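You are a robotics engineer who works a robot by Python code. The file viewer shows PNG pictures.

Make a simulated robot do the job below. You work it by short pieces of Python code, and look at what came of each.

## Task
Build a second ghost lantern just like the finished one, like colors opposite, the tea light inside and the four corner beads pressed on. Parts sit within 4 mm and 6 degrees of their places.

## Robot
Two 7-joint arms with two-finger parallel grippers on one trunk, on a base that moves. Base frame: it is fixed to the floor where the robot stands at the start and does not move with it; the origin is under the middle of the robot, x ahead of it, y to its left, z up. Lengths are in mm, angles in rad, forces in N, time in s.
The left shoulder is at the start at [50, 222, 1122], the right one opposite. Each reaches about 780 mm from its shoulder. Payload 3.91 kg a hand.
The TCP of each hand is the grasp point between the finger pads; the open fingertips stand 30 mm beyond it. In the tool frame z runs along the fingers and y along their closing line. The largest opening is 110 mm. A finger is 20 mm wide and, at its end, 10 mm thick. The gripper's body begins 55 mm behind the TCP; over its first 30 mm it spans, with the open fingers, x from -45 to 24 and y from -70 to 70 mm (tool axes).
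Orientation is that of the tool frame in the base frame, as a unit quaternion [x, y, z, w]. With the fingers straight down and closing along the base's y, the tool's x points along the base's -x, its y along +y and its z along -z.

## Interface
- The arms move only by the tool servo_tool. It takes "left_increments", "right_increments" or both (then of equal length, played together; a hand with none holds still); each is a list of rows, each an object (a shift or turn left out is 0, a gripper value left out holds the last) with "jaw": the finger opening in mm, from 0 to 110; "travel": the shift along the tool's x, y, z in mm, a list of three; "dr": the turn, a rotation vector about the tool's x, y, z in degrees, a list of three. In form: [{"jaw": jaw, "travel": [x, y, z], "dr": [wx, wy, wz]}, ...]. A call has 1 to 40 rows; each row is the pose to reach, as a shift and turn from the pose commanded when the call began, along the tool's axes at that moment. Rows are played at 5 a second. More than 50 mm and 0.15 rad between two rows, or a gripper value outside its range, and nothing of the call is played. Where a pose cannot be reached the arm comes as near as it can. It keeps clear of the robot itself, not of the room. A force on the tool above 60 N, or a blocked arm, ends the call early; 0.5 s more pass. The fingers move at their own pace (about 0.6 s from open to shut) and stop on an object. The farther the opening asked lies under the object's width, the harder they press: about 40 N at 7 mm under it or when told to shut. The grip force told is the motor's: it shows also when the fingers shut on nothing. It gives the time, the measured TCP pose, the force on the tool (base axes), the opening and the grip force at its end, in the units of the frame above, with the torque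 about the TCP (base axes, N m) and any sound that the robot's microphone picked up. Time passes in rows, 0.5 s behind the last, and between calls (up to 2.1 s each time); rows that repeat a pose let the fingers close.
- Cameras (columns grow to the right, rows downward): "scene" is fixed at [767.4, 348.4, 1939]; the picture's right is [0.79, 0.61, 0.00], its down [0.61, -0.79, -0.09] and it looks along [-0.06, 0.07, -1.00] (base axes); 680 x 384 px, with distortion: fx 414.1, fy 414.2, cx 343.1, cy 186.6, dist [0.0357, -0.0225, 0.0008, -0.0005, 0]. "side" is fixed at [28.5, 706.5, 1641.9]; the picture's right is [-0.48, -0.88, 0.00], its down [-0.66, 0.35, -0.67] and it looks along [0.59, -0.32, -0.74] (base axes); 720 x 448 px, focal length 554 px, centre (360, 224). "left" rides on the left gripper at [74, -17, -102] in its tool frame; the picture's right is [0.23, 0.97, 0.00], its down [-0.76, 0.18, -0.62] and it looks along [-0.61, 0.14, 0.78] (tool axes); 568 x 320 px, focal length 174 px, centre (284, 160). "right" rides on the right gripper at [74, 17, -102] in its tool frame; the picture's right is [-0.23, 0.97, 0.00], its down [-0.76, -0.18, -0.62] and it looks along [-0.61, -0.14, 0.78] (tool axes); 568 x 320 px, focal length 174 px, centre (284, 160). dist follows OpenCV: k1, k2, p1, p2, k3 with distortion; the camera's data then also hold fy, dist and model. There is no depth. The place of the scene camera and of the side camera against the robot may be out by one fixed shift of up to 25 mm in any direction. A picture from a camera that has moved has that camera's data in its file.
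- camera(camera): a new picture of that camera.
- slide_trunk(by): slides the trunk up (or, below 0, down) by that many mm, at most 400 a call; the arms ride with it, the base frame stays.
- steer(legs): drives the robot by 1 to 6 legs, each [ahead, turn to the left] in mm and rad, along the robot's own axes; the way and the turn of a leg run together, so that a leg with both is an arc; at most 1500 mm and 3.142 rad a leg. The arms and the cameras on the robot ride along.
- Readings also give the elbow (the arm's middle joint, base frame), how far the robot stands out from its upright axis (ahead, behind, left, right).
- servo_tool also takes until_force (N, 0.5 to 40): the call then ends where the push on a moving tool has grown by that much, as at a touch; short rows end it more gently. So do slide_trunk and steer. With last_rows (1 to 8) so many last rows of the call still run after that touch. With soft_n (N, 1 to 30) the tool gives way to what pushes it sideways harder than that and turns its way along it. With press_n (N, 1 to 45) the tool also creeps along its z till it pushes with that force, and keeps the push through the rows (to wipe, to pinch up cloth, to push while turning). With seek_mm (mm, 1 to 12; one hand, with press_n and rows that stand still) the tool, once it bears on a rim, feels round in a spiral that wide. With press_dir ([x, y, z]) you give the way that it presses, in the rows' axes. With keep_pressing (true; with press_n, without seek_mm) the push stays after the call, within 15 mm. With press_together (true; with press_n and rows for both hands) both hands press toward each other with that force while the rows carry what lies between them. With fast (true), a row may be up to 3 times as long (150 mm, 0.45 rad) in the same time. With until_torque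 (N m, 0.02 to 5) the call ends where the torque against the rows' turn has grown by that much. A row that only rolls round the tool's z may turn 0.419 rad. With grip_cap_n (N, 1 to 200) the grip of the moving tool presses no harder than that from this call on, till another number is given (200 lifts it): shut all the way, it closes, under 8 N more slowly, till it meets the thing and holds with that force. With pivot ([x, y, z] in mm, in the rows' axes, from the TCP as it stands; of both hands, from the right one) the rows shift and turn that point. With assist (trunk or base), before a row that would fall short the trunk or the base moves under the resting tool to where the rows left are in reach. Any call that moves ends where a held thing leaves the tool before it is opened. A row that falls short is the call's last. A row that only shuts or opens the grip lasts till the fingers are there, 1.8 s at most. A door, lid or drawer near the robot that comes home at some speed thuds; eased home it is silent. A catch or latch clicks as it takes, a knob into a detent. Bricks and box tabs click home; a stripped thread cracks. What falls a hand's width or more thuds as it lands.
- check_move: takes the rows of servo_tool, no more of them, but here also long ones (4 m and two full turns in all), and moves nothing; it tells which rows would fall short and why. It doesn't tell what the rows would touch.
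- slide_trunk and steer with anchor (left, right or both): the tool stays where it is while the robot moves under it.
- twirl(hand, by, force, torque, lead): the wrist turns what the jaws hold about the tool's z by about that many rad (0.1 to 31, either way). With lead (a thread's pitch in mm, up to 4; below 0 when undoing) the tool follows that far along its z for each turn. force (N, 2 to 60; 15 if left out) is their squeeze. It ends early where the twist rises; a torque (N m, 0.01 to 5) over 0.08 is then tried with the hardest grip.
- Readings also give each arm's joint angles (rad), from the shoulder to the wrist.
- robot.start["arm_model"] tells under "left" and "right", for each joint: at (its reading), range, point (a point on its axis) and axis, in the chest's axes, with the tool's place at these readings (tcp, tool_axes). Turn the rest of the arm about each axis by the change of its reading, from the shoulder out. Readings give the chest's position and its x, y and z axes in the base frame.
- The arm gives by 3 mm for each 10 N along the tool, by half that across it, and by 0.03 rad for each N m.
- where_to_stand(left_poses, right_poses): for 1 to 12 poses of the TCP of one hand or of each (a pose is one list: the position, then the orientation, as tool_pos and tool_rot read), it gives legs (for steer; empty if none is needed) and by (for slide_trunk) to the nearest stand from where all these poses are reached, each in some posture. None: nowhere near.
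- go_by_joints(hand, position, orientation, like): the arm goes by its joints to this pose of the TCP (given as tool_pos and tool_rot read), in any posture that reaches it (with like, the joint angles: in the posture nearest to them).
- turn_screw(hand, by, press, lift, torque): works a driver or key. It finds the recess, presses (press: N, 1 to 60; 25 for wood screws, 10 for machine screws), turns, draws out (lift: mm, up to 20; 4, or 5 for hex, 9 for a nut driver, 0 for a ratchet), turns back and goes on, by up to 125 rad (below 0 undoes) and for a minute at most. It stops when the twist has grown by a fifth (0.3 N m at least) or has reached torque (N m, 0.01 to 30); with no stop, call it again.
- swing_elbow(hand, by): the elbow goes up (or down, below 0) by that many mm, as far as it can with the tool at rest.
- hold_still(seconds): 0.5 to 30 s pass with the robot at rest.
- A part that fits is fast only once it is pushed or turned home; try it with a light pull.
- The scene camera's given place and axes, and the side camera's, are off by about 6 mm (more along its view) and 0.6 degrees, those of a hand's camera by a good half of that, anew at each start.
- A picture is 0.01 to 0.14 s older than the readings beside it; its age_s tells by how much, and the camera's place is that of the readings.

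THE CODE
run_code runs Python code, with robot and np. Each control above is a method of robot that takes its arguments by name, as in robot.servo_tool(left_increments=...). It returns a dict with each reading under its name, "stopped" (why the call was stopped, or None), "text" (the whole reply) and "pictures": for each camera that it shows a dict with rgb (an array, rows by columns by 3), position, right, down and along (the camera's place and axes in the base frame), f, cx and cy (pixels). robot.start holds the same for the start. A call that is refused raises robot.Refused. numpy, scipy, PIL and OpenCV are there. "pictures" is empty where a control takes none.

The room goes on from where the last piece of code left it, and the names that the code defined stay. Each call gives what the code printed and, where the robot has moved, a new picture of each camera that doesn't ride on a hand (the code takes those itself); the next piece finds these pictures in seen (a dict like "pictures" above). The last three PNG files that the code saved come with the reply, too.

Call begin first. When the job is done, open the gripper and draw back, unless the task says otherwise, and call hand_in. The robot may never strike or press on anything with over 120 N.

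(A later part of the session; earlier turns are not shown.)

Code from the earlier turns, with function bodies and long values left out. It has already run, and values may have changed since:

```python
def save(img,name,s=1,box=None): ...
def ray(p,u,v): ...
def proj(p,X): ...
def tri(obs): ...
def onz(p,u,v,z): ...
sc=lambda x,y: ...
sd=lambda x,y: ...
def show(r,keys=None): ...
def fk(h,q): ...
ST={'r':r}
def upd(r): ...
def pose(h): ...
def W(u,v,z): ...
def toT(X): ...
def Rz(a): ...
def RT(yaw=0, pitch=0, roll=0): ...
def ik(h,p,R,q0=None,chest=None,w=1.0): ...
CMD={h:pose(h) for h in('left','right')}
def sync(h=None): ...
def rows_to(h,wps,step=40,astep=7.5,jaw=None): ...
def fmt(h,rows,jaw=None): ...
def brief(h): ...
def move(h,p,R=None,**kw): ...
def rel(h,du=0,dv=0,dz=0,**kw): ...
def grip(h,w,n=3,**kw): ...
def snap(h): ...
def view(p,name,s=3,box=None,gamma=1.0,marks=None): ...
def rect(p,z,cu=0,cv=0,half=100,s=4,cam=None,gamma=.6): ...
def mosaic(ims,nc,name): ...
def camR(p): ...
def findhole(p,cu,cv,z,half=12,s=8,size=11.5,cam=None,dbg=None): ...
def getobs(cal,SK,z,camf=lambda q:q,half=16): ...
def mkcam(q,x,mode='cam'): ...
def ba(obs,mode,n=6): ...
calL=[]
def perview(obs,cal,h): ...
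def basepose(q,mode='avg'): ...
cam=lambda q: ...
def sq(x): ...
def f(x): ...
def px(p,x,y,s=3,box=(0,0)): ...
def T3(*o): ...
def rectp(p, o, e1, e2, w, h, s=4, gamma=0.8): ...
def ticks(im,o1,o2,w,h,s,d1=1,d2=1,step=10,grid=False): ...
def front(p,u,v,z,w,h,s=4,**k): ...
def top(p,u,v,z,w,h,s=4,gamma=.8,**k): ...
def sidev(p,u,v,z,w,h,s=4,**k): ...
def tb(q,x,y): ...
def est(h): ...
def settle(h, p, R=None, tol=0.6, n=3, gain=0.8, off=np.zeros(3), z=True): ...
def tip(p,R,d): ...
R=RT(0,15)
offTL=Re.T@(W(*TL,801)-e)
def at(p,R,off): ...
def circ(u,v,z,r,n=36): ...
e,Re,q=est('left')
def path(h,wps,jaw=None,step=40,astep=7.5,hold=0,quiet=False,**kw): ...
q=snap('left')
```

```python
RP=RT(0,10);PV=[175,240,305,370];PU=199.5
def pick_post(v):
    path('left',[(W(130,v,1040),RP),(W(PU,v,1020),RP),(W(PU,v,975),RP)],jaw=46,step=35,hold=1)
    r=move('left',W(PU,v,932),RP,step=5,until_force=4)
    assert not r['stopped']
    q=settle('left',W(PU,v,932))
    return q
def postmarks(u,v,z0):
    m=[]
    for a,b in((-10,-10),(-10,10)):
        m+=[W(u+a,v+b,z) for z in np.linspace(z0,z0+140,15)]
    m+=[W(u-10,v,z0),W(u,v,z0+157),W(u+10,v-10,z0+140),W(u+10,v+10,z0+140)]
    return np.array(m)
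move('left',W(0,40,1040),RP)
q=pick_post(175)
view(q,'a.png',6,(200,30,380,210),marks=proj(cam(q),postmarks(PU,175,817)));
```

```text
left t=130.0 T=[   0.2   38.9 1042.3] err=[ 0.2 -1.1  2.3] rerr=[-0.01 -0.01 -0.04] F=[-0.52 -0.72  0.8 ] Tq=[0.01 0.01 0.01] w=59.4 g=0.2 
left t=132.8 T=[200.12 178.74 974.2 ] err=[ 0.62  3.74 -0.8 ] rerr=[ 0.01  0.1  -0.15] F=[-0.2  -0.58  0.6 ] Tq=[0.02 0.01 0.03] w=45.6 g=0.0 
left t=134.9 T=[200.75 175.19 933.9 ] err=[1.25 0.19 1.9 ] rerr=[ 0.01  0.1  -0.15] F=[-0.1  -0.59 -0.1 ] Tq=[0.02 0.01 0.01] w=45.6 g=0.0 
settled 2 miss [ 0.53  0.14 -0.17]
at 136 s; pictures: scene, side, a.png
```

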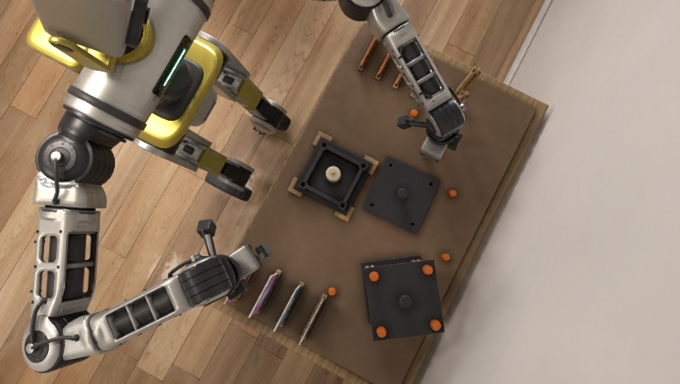

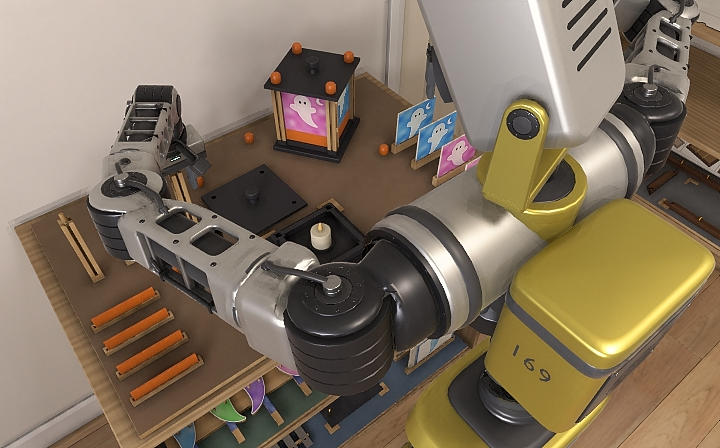

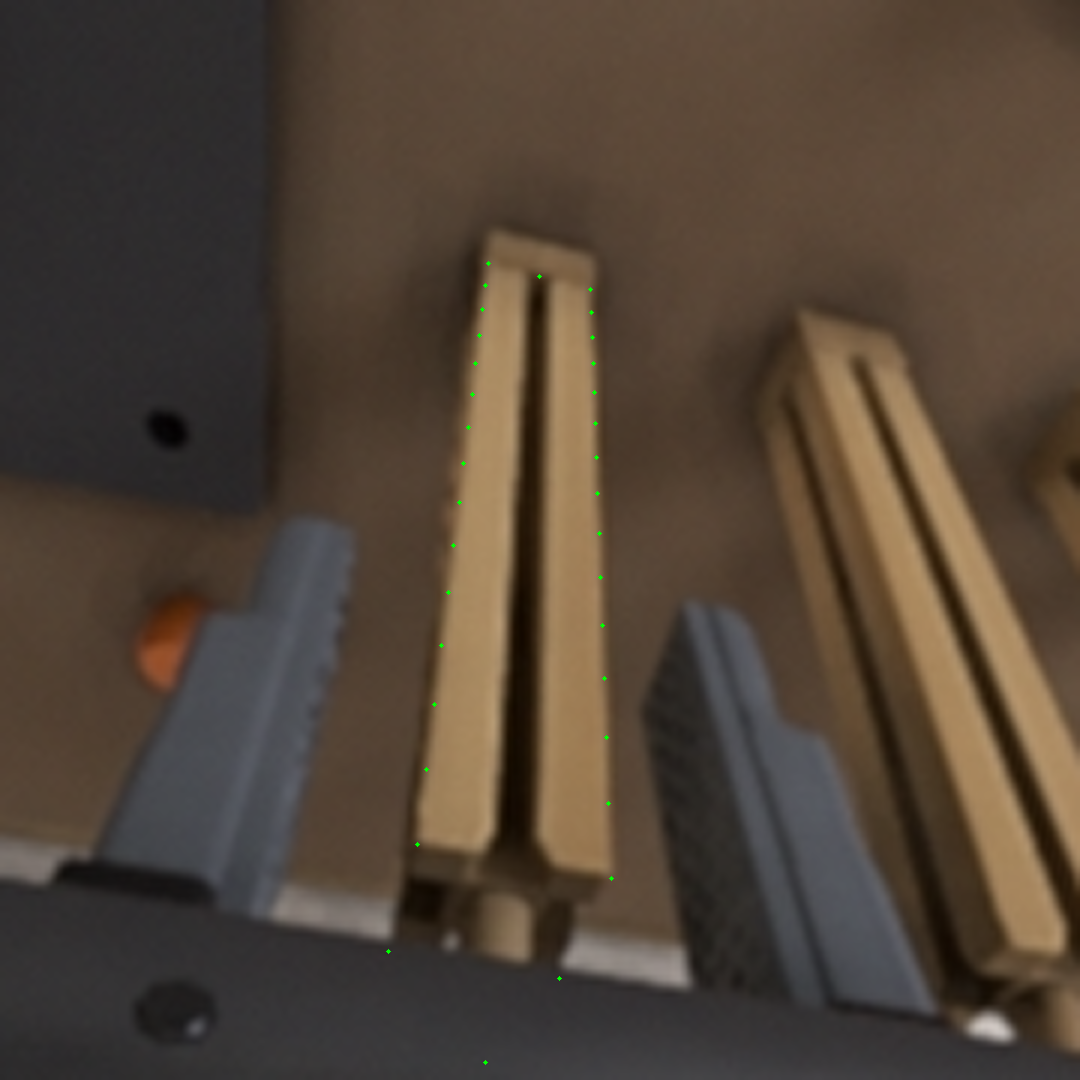

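```python
grip('left',0,n=6,grip_cap_n=40)
e,Re,qg=est('left');offP=Re.T@(W(PU,175,817)-e);print(offP)
r=rel('left',dz=8,step=2,hold=1)
r=rel('left',dz=32,step=8,hold=2)
e,Re,q=est('left');b=toT(e+Re@offP);print(b)
mosaic([view(qg,None,5,(220,30,360,210),marks=proj(cam(qg),postmarks(PU,175,817))),view(q,None,5,(220,30,360,210),marks=proj(cam(q),postmarks(*b)))],2,'a.png')
```

```text
left t=138.2 T=[199.8  175.55 931.6 ] err=[0.64 0.35 0.7 ] rerr=[ 0.01  0.1  -0.15] F=[-0.43  0.48 -0.2 ] Tq=[ 0.02 -0.   -0.01] w=19.2 g=39.9 
[ 19.33   0.18 113.54]
left t=139.3 T=[199.72 174.45 939.8 ] err=[ 0.56 -0.75  0.9 ] rerr=[ 0.01  0.1  -0.15] F=[ 0.53 -0.49  0.3 ] Tq=[0.   0.01 0.01] w=19.2 g=40.4 
left t=140.6 T=[198.89 176.21 970.1 ] err=[-0.27  1.01 -0.8 ] rerr=[-0.    0.1  -0.04] F=[-0.1   0.02 -0.2 ] Tq=[ 0.04 -0.01  0.  ] w=19.2 g=39.9 
[198.92 176.34 855.36]
at 141 s; pictures: scene, side, a.png
```

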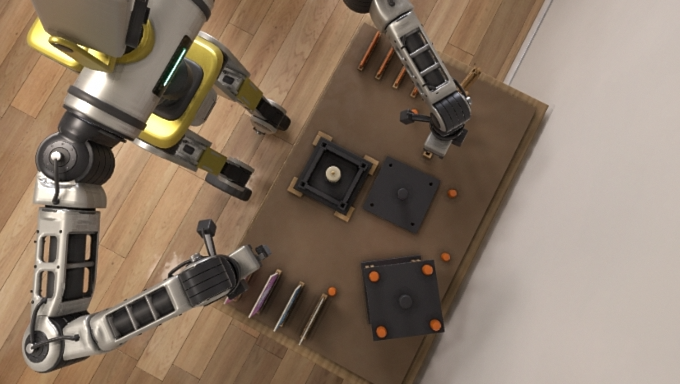

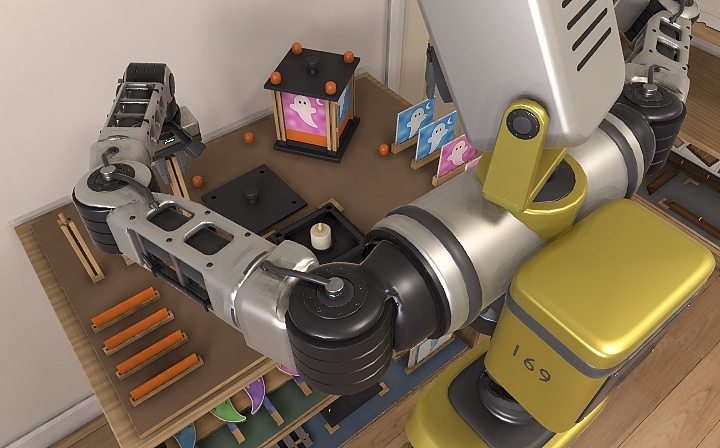

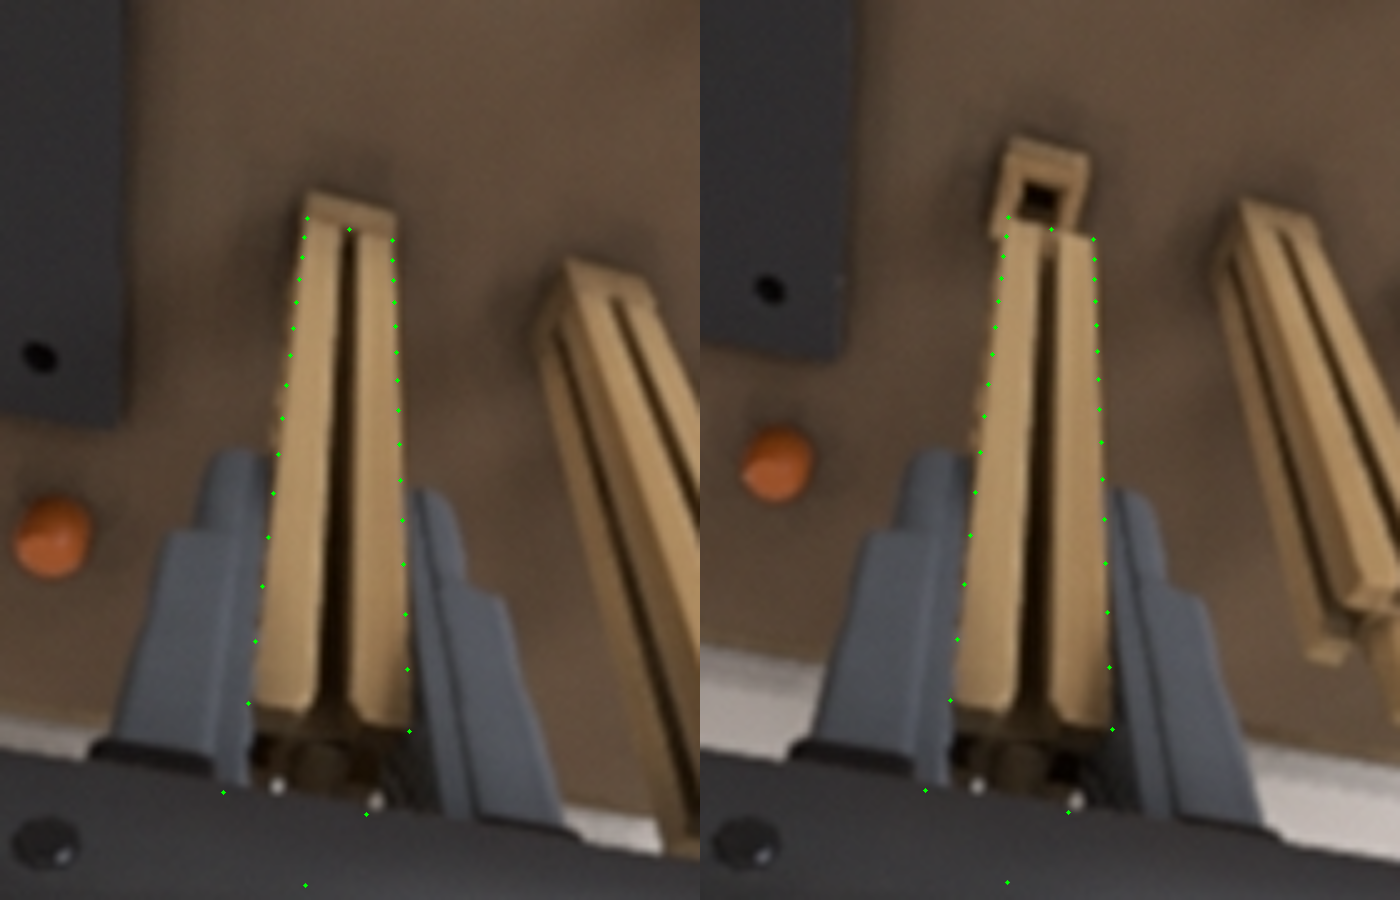

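```python
ZS=827.7
def locate(q,js,verbose=True):
    c=cam(q);o=[]
    for (u,v) in js:
        f=findhole(q,u,v,ZS,half=12,size=10.5,cam=c)
        if f and f[1]>.85:o.append((u-f[2][0],v-f[2][1],f[1]))
    if verbose:print('locate',np.round(o,2).tolist())
    return np.mean([x[:2] for x in o],0) if o else np.zeros(2)
def sqm(u,v,z,h): return np.array([W(u+a*h,v+b*h,z) for a,b in((1,1),(1,0),(1,-1),(0,-1),(-1,-1),(-1,0),(-1,1),(0,1))])
def over_socket(u,v):
    path('left',[(CMD['left'][0]+[0,0,40],RP),(at(W(u+20,v+20,897),RP,offP),RP),(at(W(u,v,885),RP,offP),RP)],step=30,hold=3)
    q=settle('left',W(u,v,885),off=offP)
    return q
q=over_socket(60,-60)
locate(q,[(60,60),(-60,60),(-60,-60),(60,-60)])
p_,R_=basepose(q);b=toT(p_+R_@offP);print(b)
view(q,'a.png',6,(180,0,420,180),gamma=.7,marks=proj(cam(q),np.vstack([postmarks(*b),sqm(60,-60,ZS,11)])));
```

```text
left t=143.9 T=[ 61.52 -61.31 999.6 ] err=[ 2.2  -1.13 -0.57] rerr=[ 0.01  0.1  -0.15] F=[-0.85 -0.26 -0.2 ] Tq=[ 0.01 -0.   -0.02] w=19.2 g=40.2 
settled 2 miss [ 0.31  0.18 -1.4 ]
locate [[-0.38, -0.5, 0.91], [-0.38, -0.12, 0.9]]
[ 59.32 -59.96 886.17]
at 145 s; pictures: scene, side, a.png
```

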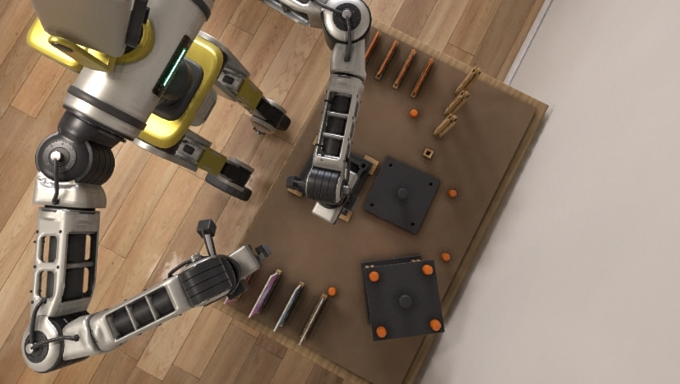

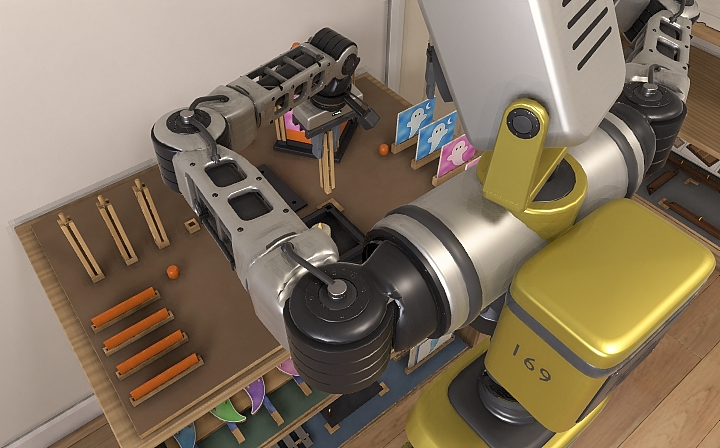

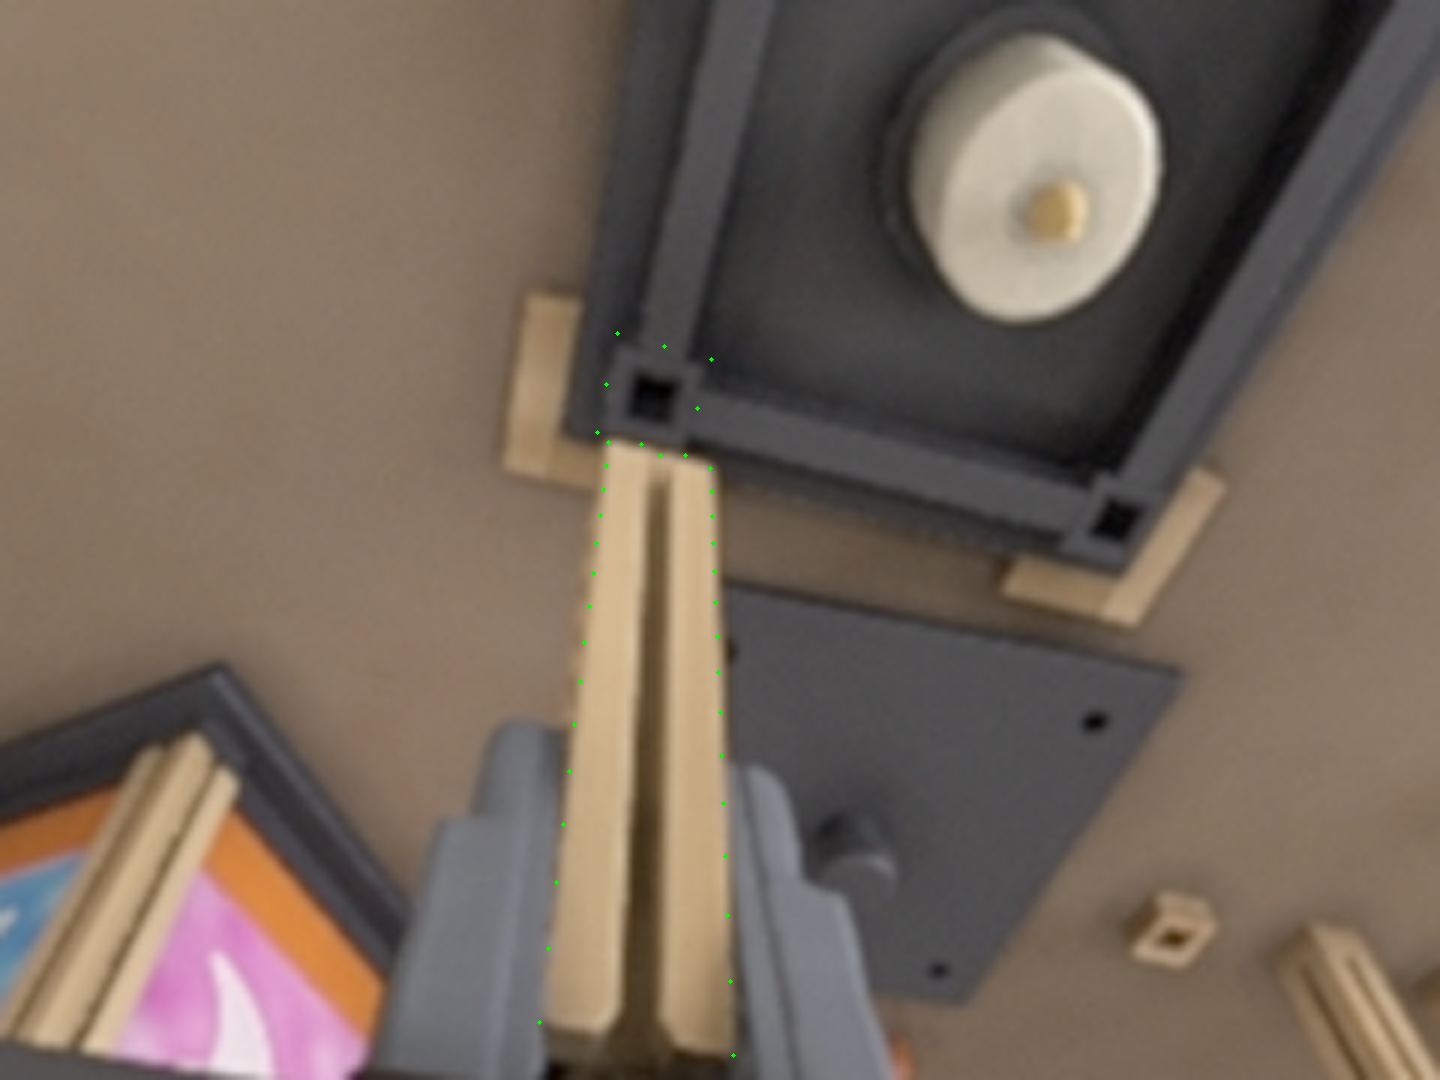

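```python
def insert_post(u,v):
    rel('left',dz=-36,step=9,hold=2,quiet=True)
    q=settle('left',W(u,v,849),off=offP,tol=.5)
    r=rel('left',dz=-28,step=1.5,until_force=8)
    e,Re,q=est('left');b=toT(e+Re@offP);print('shoulder',b)
    return q,b
q,b=insert_post(60,-60)
view(q,'a.png',6,(180,0,420,180),gamma=.7,marks=proj(cam(q),np.vstack([postmarks(60,-60,ZS)])));
```

```text
settled 1 miss [ 0.01  0.03 -0.21]
left t=151.1 T=[ 58.82 -59.85 943.3 ] err=[1.19 0.43 0.  ] rerr=[ 0.08 -0.36 -0.14] F=[ 0.15 -0.33  0.9 ] Tq=[-0.   -0.07  0.01] w=19.2 g=40.2 stopped in row 19 (left hand): the force on the tool changed by as much as was asked; the commanded pose now lies on the row's line, as far along as the tool got
shoulder [ 60.28 -60.02 828.49]
at 151 s; pictures: scene, side, a.png
```

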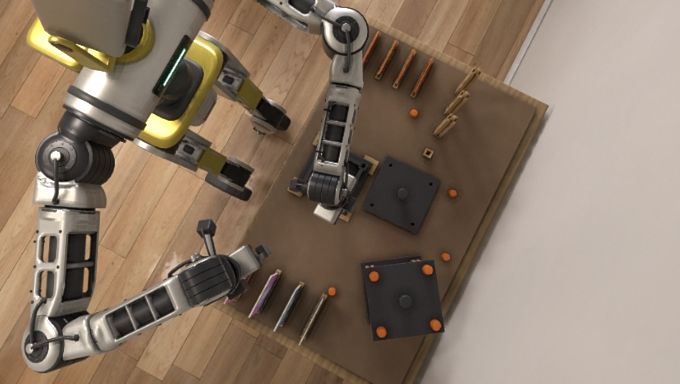

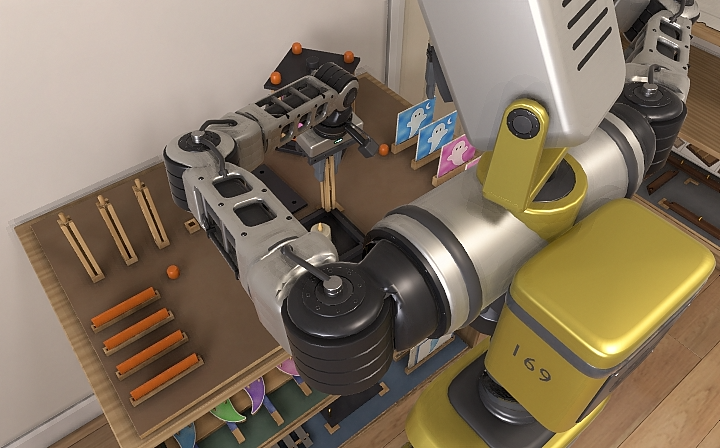

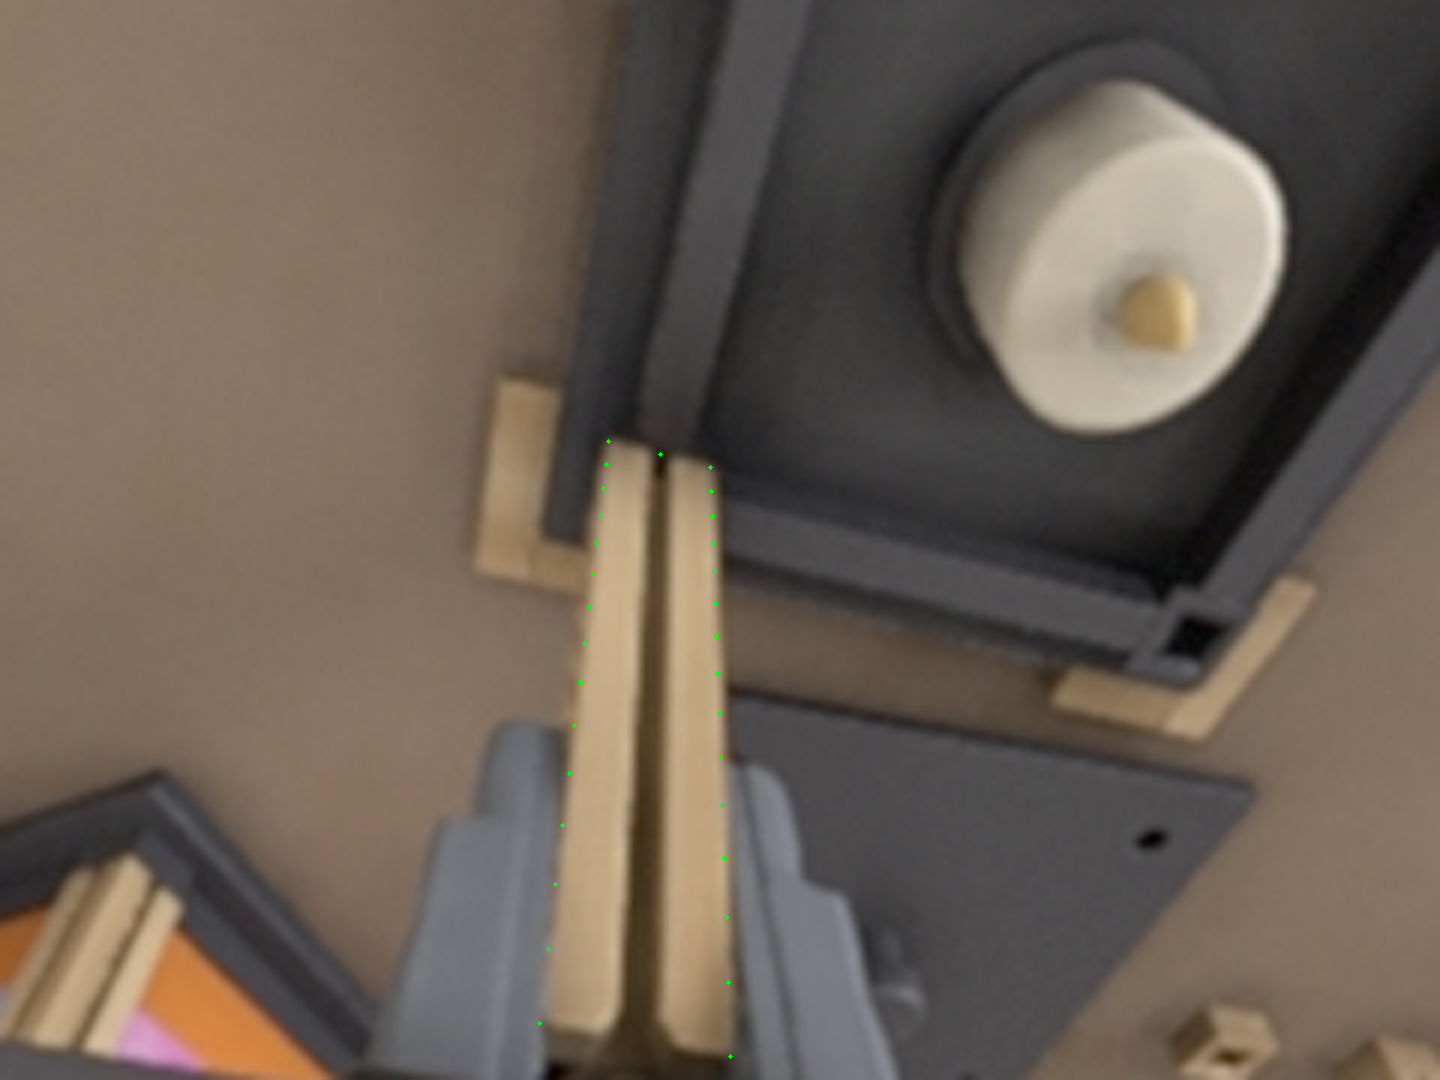

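```python
for i in range(3): r=rel('left',dz=-2,hold=2)
print(r['text'][-400:])
rel('left',dz=6,step=2,hold=2)
for i in range(2): r=rel('left',dz=1.2,hold=2)
```

```text
left t=151.7 T=[ 58.65 -59.62 943.3 ] err=[1.03 0.66 2.  ] rerr=[-0.15 -0.35 -0.05] F=[-0.03 -0.2   4.7 ] Tq=[-0.01 -0.05  0.02] w=19.2 g=39.5 
left t=152.4 T=[ 58.39 -59.98 943.3 ] err=[0.77 0.29 4.  ] rerr=[ 0.17 -0.61 -0.01] F=[1.74 1.94 8.2 ] Tq=[ 0.1  -0.07  0.01] w=19.2 g=40.0 
left t=153.1 T=[ 58.69 -60.03 943.2 ] err=[1.06 0.25 5.9 ] rerr=[ 0.22 -0.26 -0.25] F=[ 0.26  1.58 12.6 ] Tq=[0.09 0.08 0.  ] w=19.2 g=39.7 
8, -1.443, 1.827, -1.679]
right_elbow: [507.2, -81.2, 1212.8]
left joints allow a turn about the tool's z of: [4.189, -1.745]
trunk travel left (down, up): [-457.0, 25.0]
robot x, y, heading: [246.9, 367.3, 0.169]
stands out: [512.0, 293.0, 293.0, 556.0]
chest position: [246.0, 368.8, 1216.1]
chest axes: [[0.9856, 0.1691, 0.0009], [-0.1691, 0.9856, -0.0002], [-0.0009, 0.0001, 1.0]]
stops so far: 1
left t=154.2 T=[ 58.8  -59.95 943.3 ] err=[1.18 0.33 0.  ] rerr=[ 0.22 -0.26 -0.25] F=[ 0.61  0.   -0.3 ] Tq=[-0.01 -0.06 -0.01] w=19.2 g=40.2 
left t=154.9 T=[ 59.58 -60.78 943.  ] err=[ 1.95 -0.51 -1.5 ] rerr=[ 0.22 -0.26 -0.25] F=[ 0.67  0.4  -0.4 ] Tq=[-0.02 -0.04  0.  ] w=19.2 g=39.8 
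left t=155.6 T=[ 59.15 -59.7  946.2 ] err=[1.52 0.58 0.5 ] rerr=[ 0.09 -0.14 -0.03] F=[ 0.23 -0.44  0.2 ] Tq=[0.   0.01 0.01] w=19.2 g=40.2
at 156 s; pictures: scene, side
```

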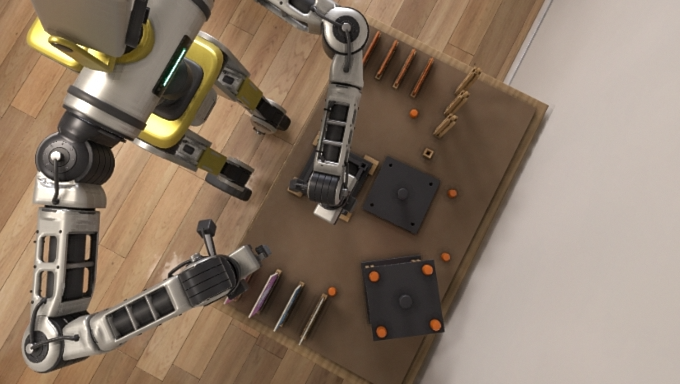

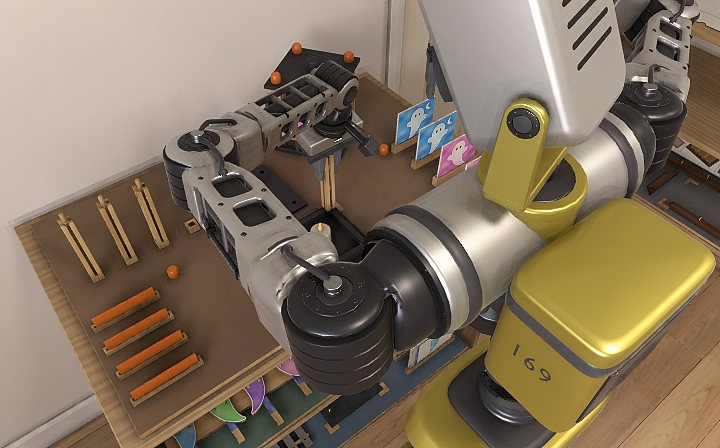

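```python
rel('left',dz=-4,step=1.5,hold=2)
grip('left',44,n=4)
rel('left',dz=85,step=20,hold=2)
q=snap('left')
view(q,'a.png',6,(180,0,420,180),gamma=.7,marks=proj(cam(q),np.vstack([postmarks(60,-60,ZS+.5)])));
```

```text
left t=156.7 T=[ 59.18 -60.11 944.1 ] err=[1.56 0.16 2.4 ] rerr=[ 0.09 -0.14 -0.03] F=[0.79 0.48 2.8 ] Tq=[ 0.01  0.01 -0.01] w=19.2 g=39.8 
left t=157.9 T=[ 59.72 -60.5  941.5 ] err=[ 2.1  -0.23 -0.2 ] rerr=[ 0.09 -0.14 -0.03] F=[0.02 0.71 0.1 ] Tq=[ 0.    0.02 -0.03] w=43.5 g=0.0 
left t=159.7 T=[  58.33  -60.98 1027.8 ] err=[ 0.7  -0.71  1.1 ] rerr=[-0.01 -0.13 -0.15] F=[ 0.35 -0.36 -1.  ] Tq=[0.   0.02 0.01] w=43.5 g=0.1
at 160 s; pictures: scene, side, a.png
```

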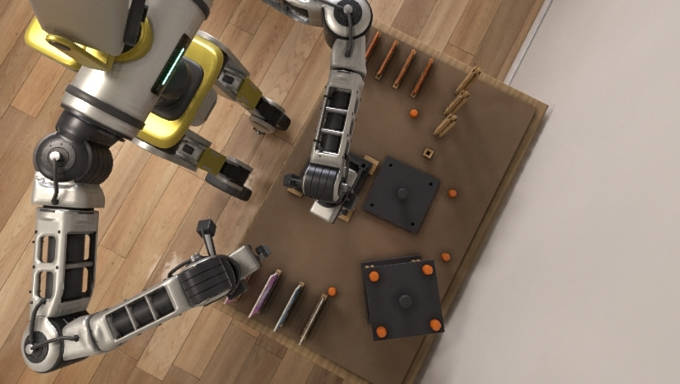

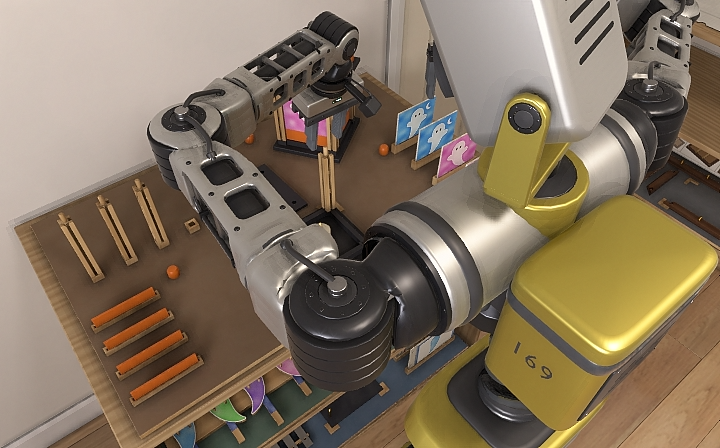

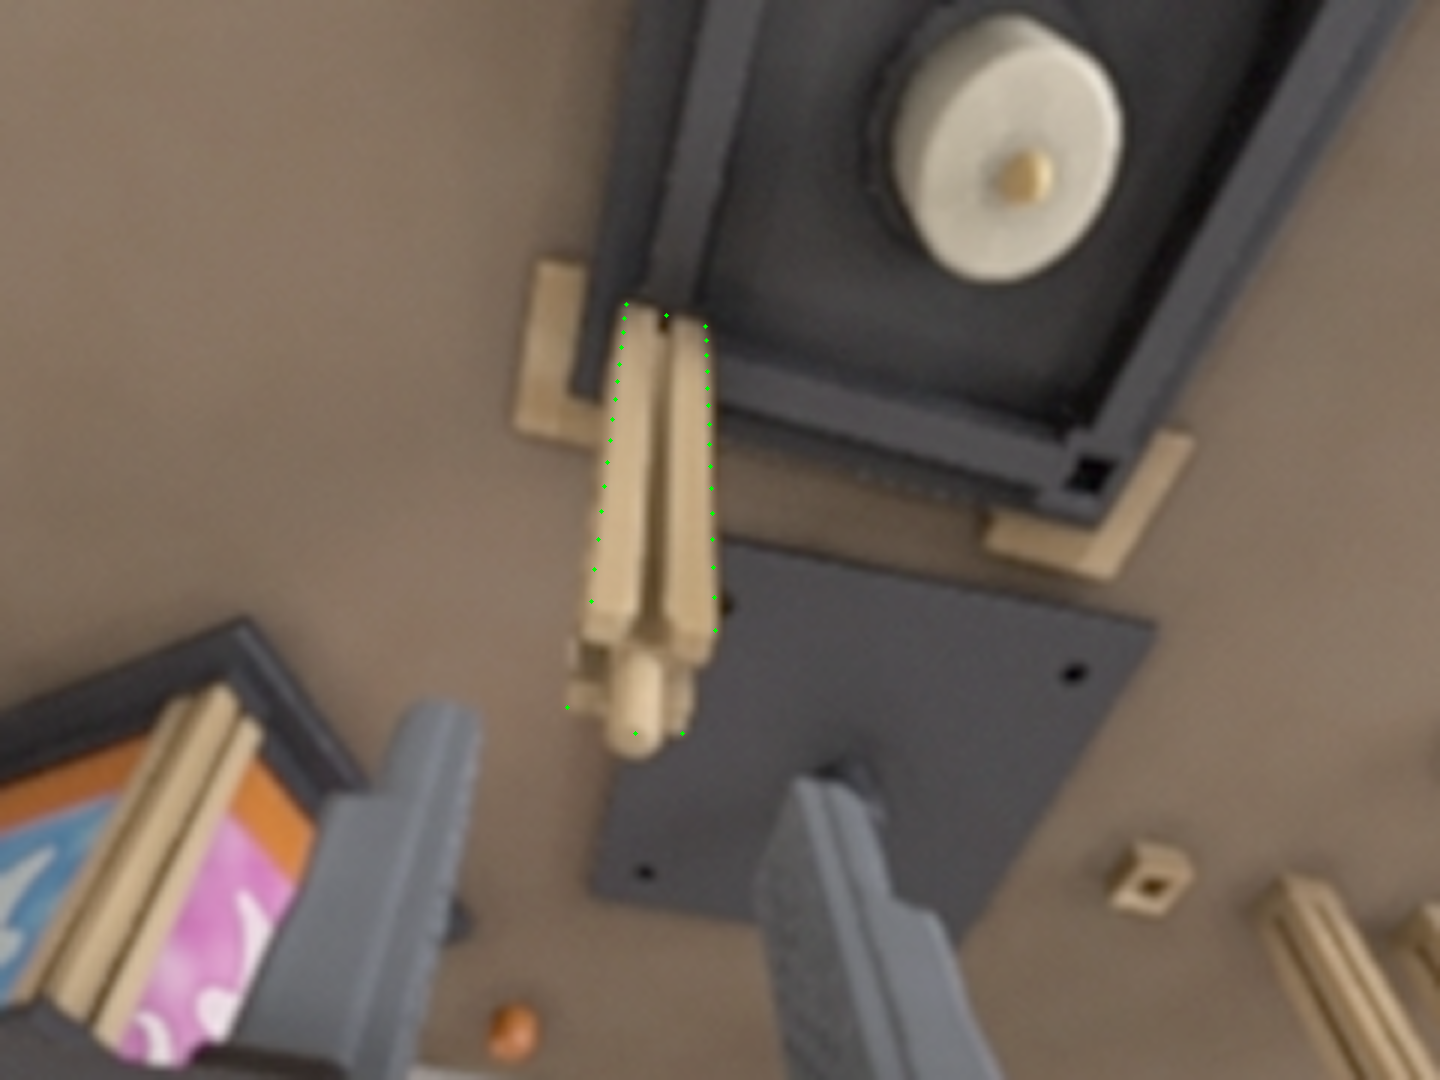

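```python
def take_post(v):
    global offP
    move('left',CMD['left'][0]*[1,1,0]+[0,0,1045],quiet=True)
    q=pick_post(v)
    grip('left',0,n=6,grip_cap_n=40)
    assert 17<ST['r']['left_width']<21
    e,Re,qg=est('left');offP=Re.T@(W(PU,v,817)-e);print(offP);offP[1]=0
    rel('left',dz=8,step=2,quiet=True);rel('left',dz=32,step=8,hold=1)
    e,Re,q=est('left');b=toT(e+Re@offP)
    return view(q,None,5,(220,30,360,210),marks=proj(cam(q),postmarks(*b)))
def put_post(u,v,via):
    path('left',[(CMD['left'][0]+[0,0,40],RP)]+[(at(W(a,b,897),RP,offP),RP) for a,b in via]+[(at(W(u,v,885),RP,offP),RP)],step=30,hold=3)
    q0=settle('left',W(u,v,885),off=offP)
    d=locate(q0,[(u,v)])
    assert np.linalg.norm(d)<1.8
    q,b=insert_post(u,v)
    if b[2]>830.5: print('NOT HOME');return view(q,None,5,(220,30,360,210),gamma=.7)
    rel('left',dz=-4,step=2,hold=2);rel('left',dz=3,hold=1,quiet=True)
    grip('left',44,n=4)
    rel('left',dz=85,step=20,hold=2,quiet=True)
    q=snap('left')
    return view(q,None,5,(220,10,360,190),gamma=.7,marks=proj(cam(q),postmarks(u,v,ZS+.5)))
i1=take_post(240)
i2=put_post(60,60,[(120,170),(70,75)])
mosaic([i1,i2],2,'a.png')
```

```text
left t=163.5 T=[200.6  240.08 975.  ] err=[1.1  0.08 0.  ] rerr=[ 0.1  -0.25 -0.26] F=[ 0.76 -0.33  0.  ] Tq=[-0.01  0.02  0.01] w=45.7 g=0.0 
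left t=165.6 T=[201.43 239.54 933.1 ] err=[ 1.93 -0.46  1.1 ] rerr=[ 0.1  -0.25 -0.26] F=[-0.3   0.66  0.6 ] Tq=[ 0.01 -0.04  0.02] w=45.7 g=0.2 
settled 1 miss [ 0.15  0.07 -0.72]
left t=168.1 T=[199.49 240.67 932.7 ] err=[1.45 0.26 1.68] rerr=[ 0.1  -0.25 -0.26] F=[0.53 0.12 0.1 ] Tq=[-0.02  0.04 -0.02] w=19.7 g=39.9 
[ 20.44  -0.13 113.79]
left t=170.4 T=[199.26 241.11 971.7 ] err=[1.22 0.7  0.68] rerr=[ 0.11 -0.14 -0.26] F=[-0.33  0.46 -1.1 ] Tq=[-0.01  0.02  0.04] w=19.7 g=40.3 
left t=173.5 T=[  62.     60.23 1000.6 ] err=[ 1.63  0.23 -0.01] rerr=[-0.11  0.11 -0.16] F=[ 0.08 -0.11 -0.5 ] Tq=[-0.01 -0.05 -0.01] w=19.7 g=40.2 
settled 2 miss [ 0.2  -0.81  0.12]
locate [[0.75, -0.12, 0.9]]
settled 0 miss [-0.11 -0.39  0.39]
left t=180.5 T=[ 60.83  59.92 943.1 ] err=[ 1.7  -1.05  0.  ] rerr=[-0.23  0.   -0.17] F=[ 0.04 -1.63  0.5 ] Tq=[-0.07 -0.04  0.  ] w=19.7 g=40.0 stopped in row 18 (left hand): the force on the tool changed by as much as was asked; the commanded pose now lies on the row's line, as far along as the tool got
shoulder [ 60.    59.33 827.25]
left t=181.3 T=[ 61.01  60.4  943.1 ] err=[ 1.88 -0.57  4.  ] rerr=[-0.35  0.01 -0.07] F=[-2.15 -0.76  8.4 ] Tq=[-0.11  0.1  -0.02] w=19.7 g=39.5 
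left t=183.4 T=[ 60.09  62.17 944.  ] err=[0.96 1.2  1.9 ] rerr=[-0.59 -0.08 -0.09] F=[ 0.43 -1.08  0.5 ] Tq=[ 0.    0.   -0.03] w=43.4 g=0.1
at 185 s; pictures: scene, side, a.png
```

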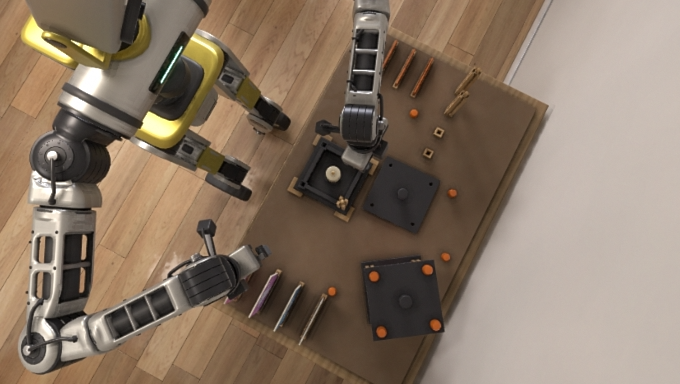

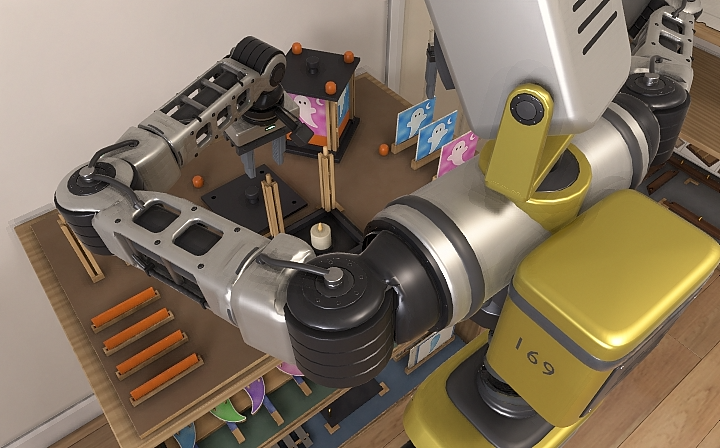

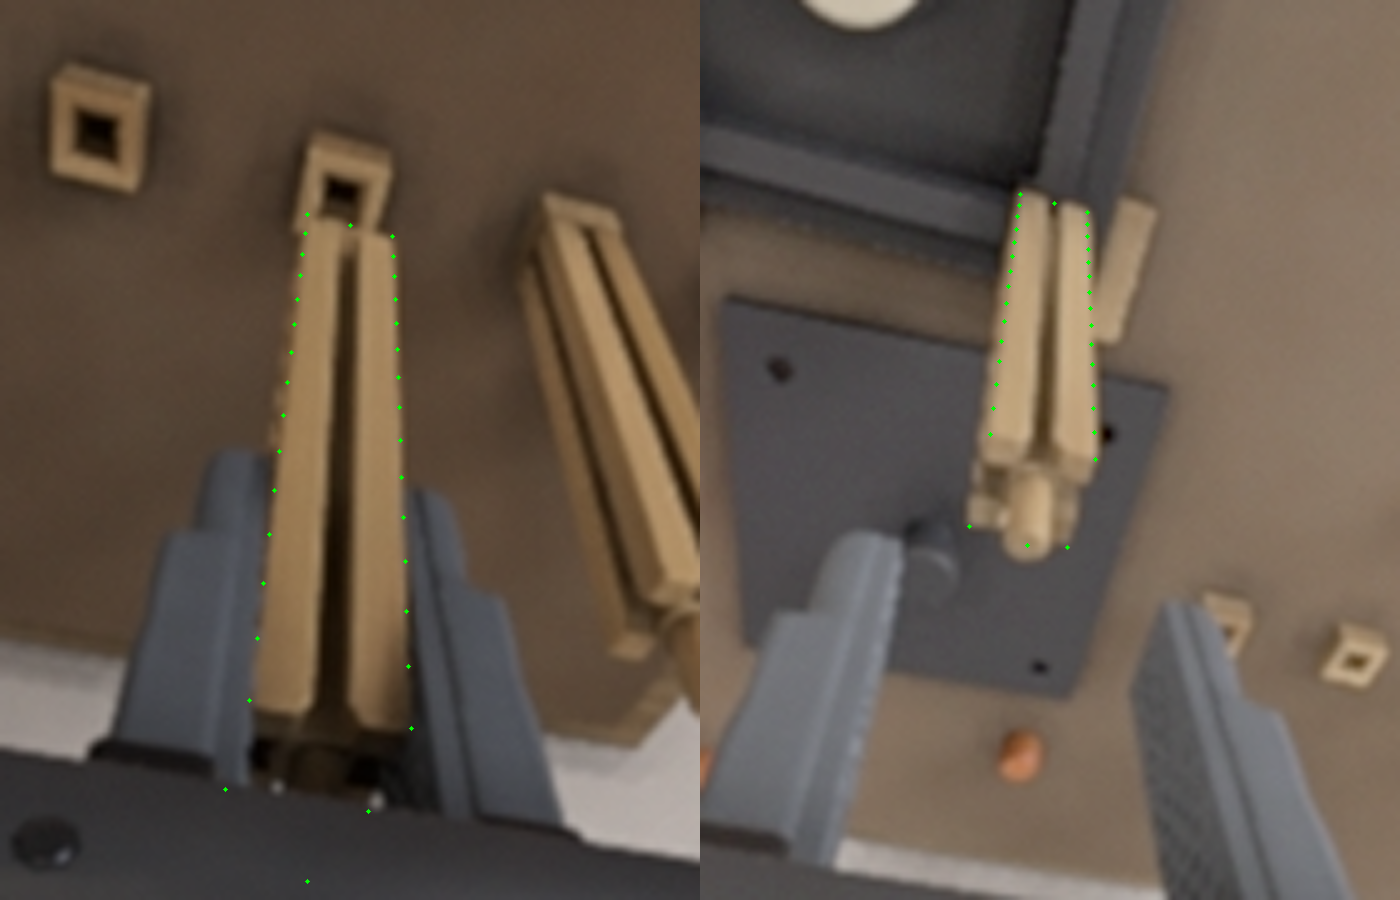

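```python
i1=take_post(305)
i2=put_post(-60,-60,[(110,240),(-50,150),(-62,-40)])
mosaic([i1,i2],2,'a.png')
```

```text
left t=188.6 T=[201.56 306.1  976.1 ] err=[2.06 1.1  1.1 ] rerr=[ 0.05 -0.14  0.44] F=[-0.58  0.8  -1.  ] Tq=[-0.01  0.   -0.04] w=45.4 g=0.1 
left t=190.8 T=[200.51 305.26 931.1 ] err=[ 1.01  0.26 -0.9 ] rerr=[ 0.05 -0.14  0.44] F=[0.82 0.07 0.9 ] Tq=[-0.04 -0.   -0.03] w=45.4 g=0.0 
settled 2 miss [ 0.25 -0.27 -0.1 ]
left t=194.0 T=[200.34 304.89 931.6 ] err=[ 0.66 -1.44 -0.1 ] rerr=[-0.14 -0.23 -0.05] F=[-0.61 -1.22  1.2 ] Tq=[-0.05 -0.02  0.  ] w=19.5 g=39.9 
[ 21.03   0.4  112.74]
left t=196.4 T=[199.04 305.61 971.6 ] err=[-0.64 -0.72 -0.1 ] rerr=[-0.03 -0.24 -0.04] F=[-0.12  0.53 -0.9 ] Tq=[-0.01 -0.01  0.  ] w=19.5 g=39.9 
left t=201.3 T=[ -57.03  -60.51 1000.3 ] err=[ 1.83 -0.51  0.62] rerr=[-0.14 -0.12  0.07] F=[1.   0.54 0.4 ] Tq=[-0.   -0.03  0.01] w=19.5 g=40.1 
settled 2 miss [-0.2   0.5  -1.18]
locate [[-0.38, 0.62, 0.89]]
settled 2 miss [0.2  0.68 0.24]
left t=209.8 T=[-59.6  -60.69 942.9 ] err=[ 0.97 -1.2   0.  ] rerr=[-0.15 -0.23  0.06] F=[ 1.   -0.06  0.8 ] Tq=[-0.02 -0.08  0.03] w=19.5 g=39.8 stopped in row 18 (left hand): the force on the tool changed by as much as was asked; the commanded pose now lies on the row's line, as far along as the tool got
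shoulder [-60.89 -61.02 828.53]
left t=210.7 T=[-59.69 -60.68 942.9 ] err=[ 0.87 -1.18  4.  ] rerr=[-0.15 -0.23  0.06] F=[ 0.74 -0.43  7.2 ] Tq=[ 0.08 -0.04  0.  ] w=19.5 g=39.7 
left t=212.4 T=[-59.6  -60.69 942.9 ] err=[ 0.97 -1.2   1.  ] rerr=[-0.03 -0.13  0.08] F=[ 0.56 -0.29  0.  ] Tq=[-0.02 -0.01 -0.02] w=43.4 g=0.1
at 214 s; pictures: scene, side, a.png
```

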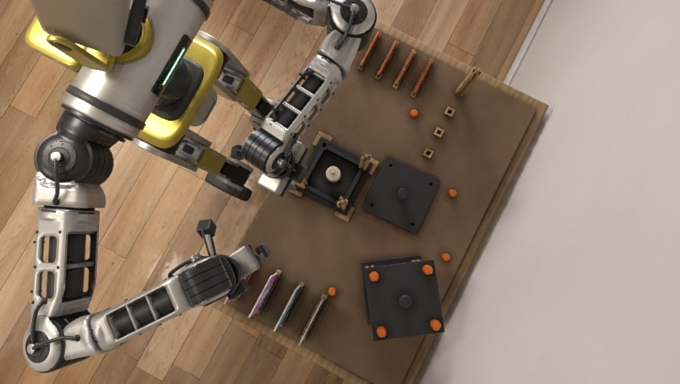

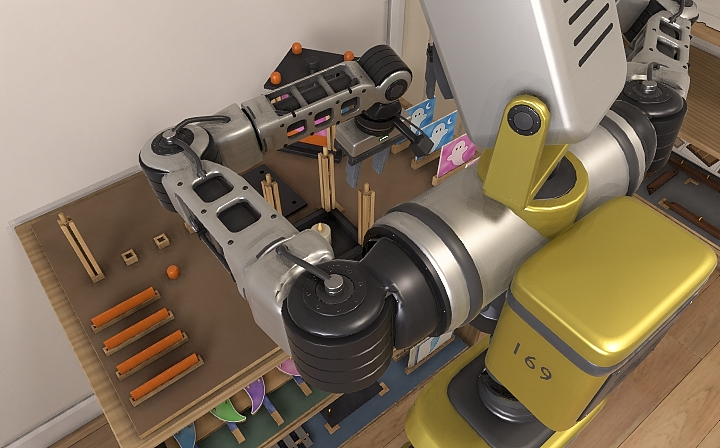

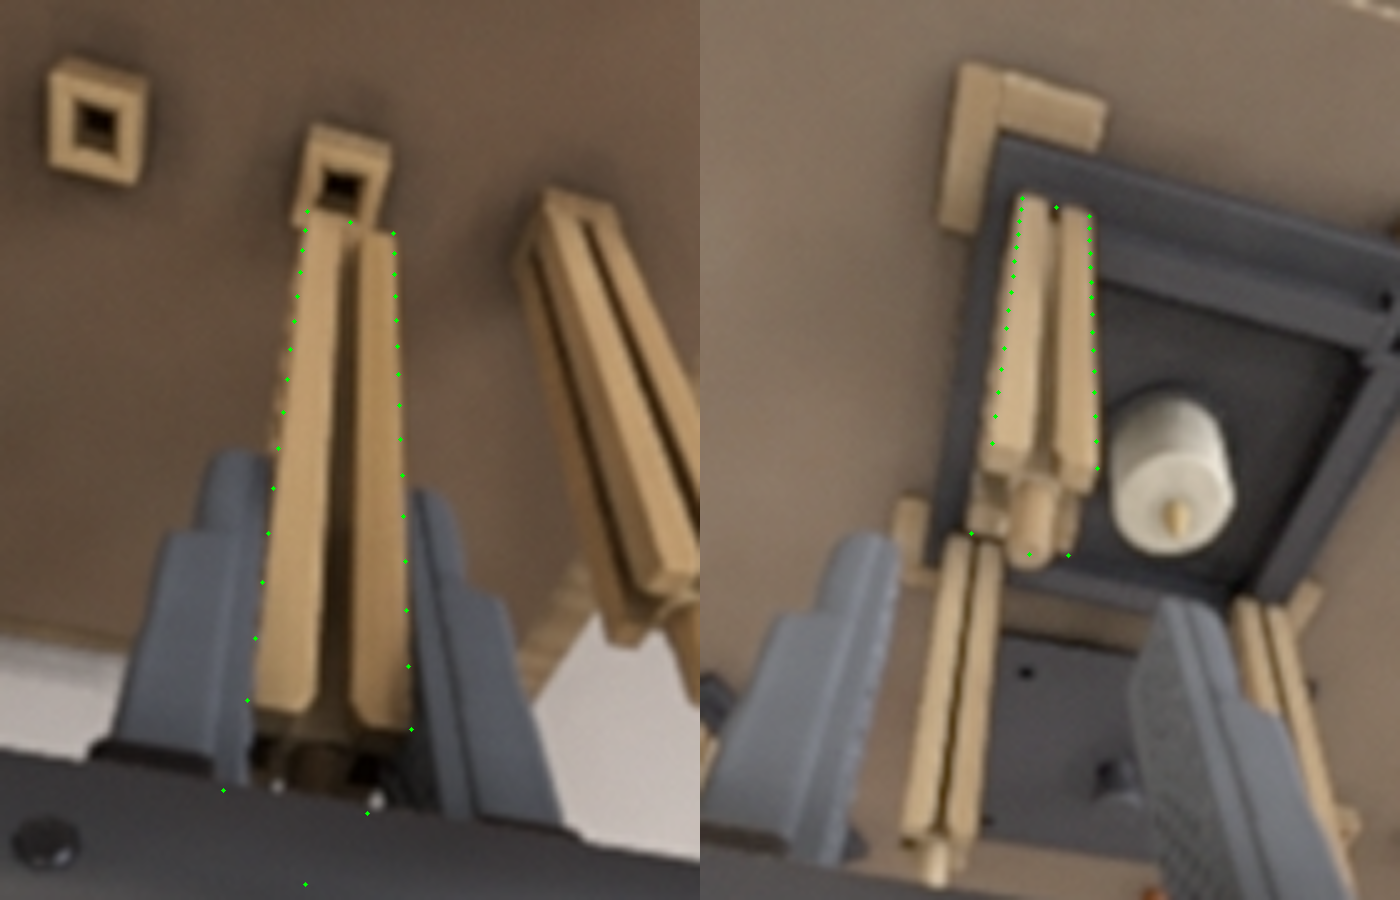

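```python
i1=take_post(370)
i2=put_post(-60,60,[(110,290),(-50,150),(-60,80)])
mosaic([i1,i2],2,'a.png')
```

```text
left t=219.1 T=[198.87 370.3  976.  ] err=[-0.63  0.3   1.  ] rerr=[ 0.11  0.09 -0.03] F=[ 0.28 -0.15  0.8 ] Tq=[ 0.03 -0.02 -0.01] w=45.8 g=0.1 
left t=221.3 T=[199.24 370.74 933.8 ] err=[-0.26  0.74  1.8 ] rerr=[ 0.12  0.2  -0.03] F=[-0.43 -0.13  0.6 ] Tq=[-0.01  0.02  0.01] w=45.8 g=0.0 
settled 2 miss [ 0.55  0.01 -0.04]
left t=224.9 T=[198.59 370.44 932.1 ] err=[-0.44  0.39  0.7 ] rerr=[0.11 0.21 0.09] F=[-0.85 -0.87  0.6 ] Tq=[-0.02  0.02  0.03] w=19.5 g=40.2 
[ 19.11  -0.19 113.49]
left t=227.2 T=[200.46 368.92 970.7 ] err=[ 1.44 -1.13 -0.7 ] rerr=[0.1  0.09 0.09] F=[ 0.05  0.3  -0.6 ] Tq=[-0.01 -0.02 -0.03] w=19.5 g=40.1 
left t=231.7 T=[-60.99  59.33 999.7 ] err=[-0.1  -0.67 -0.39] rerr=[-0.13 -0.    0.07] F=[-0.36  0.26  0.4 ] Tq=[0.02 0.04 0.02] w=19.5 g=40.0 
settled 1 miss [ 0.52 -0.15 -0.05]
locate [[0.75, 0.25, 0.91]]
settled 0 miss [-0.43  0.08  1.  ]
left t=237.5 T=[-59.38  59.88 944.8 ] err=[ 1.47 -1.12  0.  ] rerr=[-0.13 -0.    0.07] F=[ 0.18 -0.13  1.4 ] Tq=[-0.03  0.02  0.03] w=19.5 g=40.5 stopped in row 18 (left hand): the force on the tool changed by as much as was asked; the commanded pose now lies on the row's line, as far along as the tool got
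shoulder [-59.19  59.32 829.83]
left t=238.4 T=[-59.43  59.58 944.8 ] err=[ 1.42 -1.41  4.  ] rerr=[-0.03 -0.01  0.19] F=[-0.89  0.75  8.2 ] Tq=[ 0.1   0.11 -0.03] w=19.5 g=40.4 
left t=240.5 T=[-59.56  60.01 944.9 ] err=[ 1.29 -0.99  1.1 ] rerr=[-0.13 -0.    0.07] F=[ 0.33  0.15 -0.2 ] Tq=[ 0.01 -0.    0.  ] w=43.2 g=0.1
at 242 s; pictures: scene, side, a.png
```

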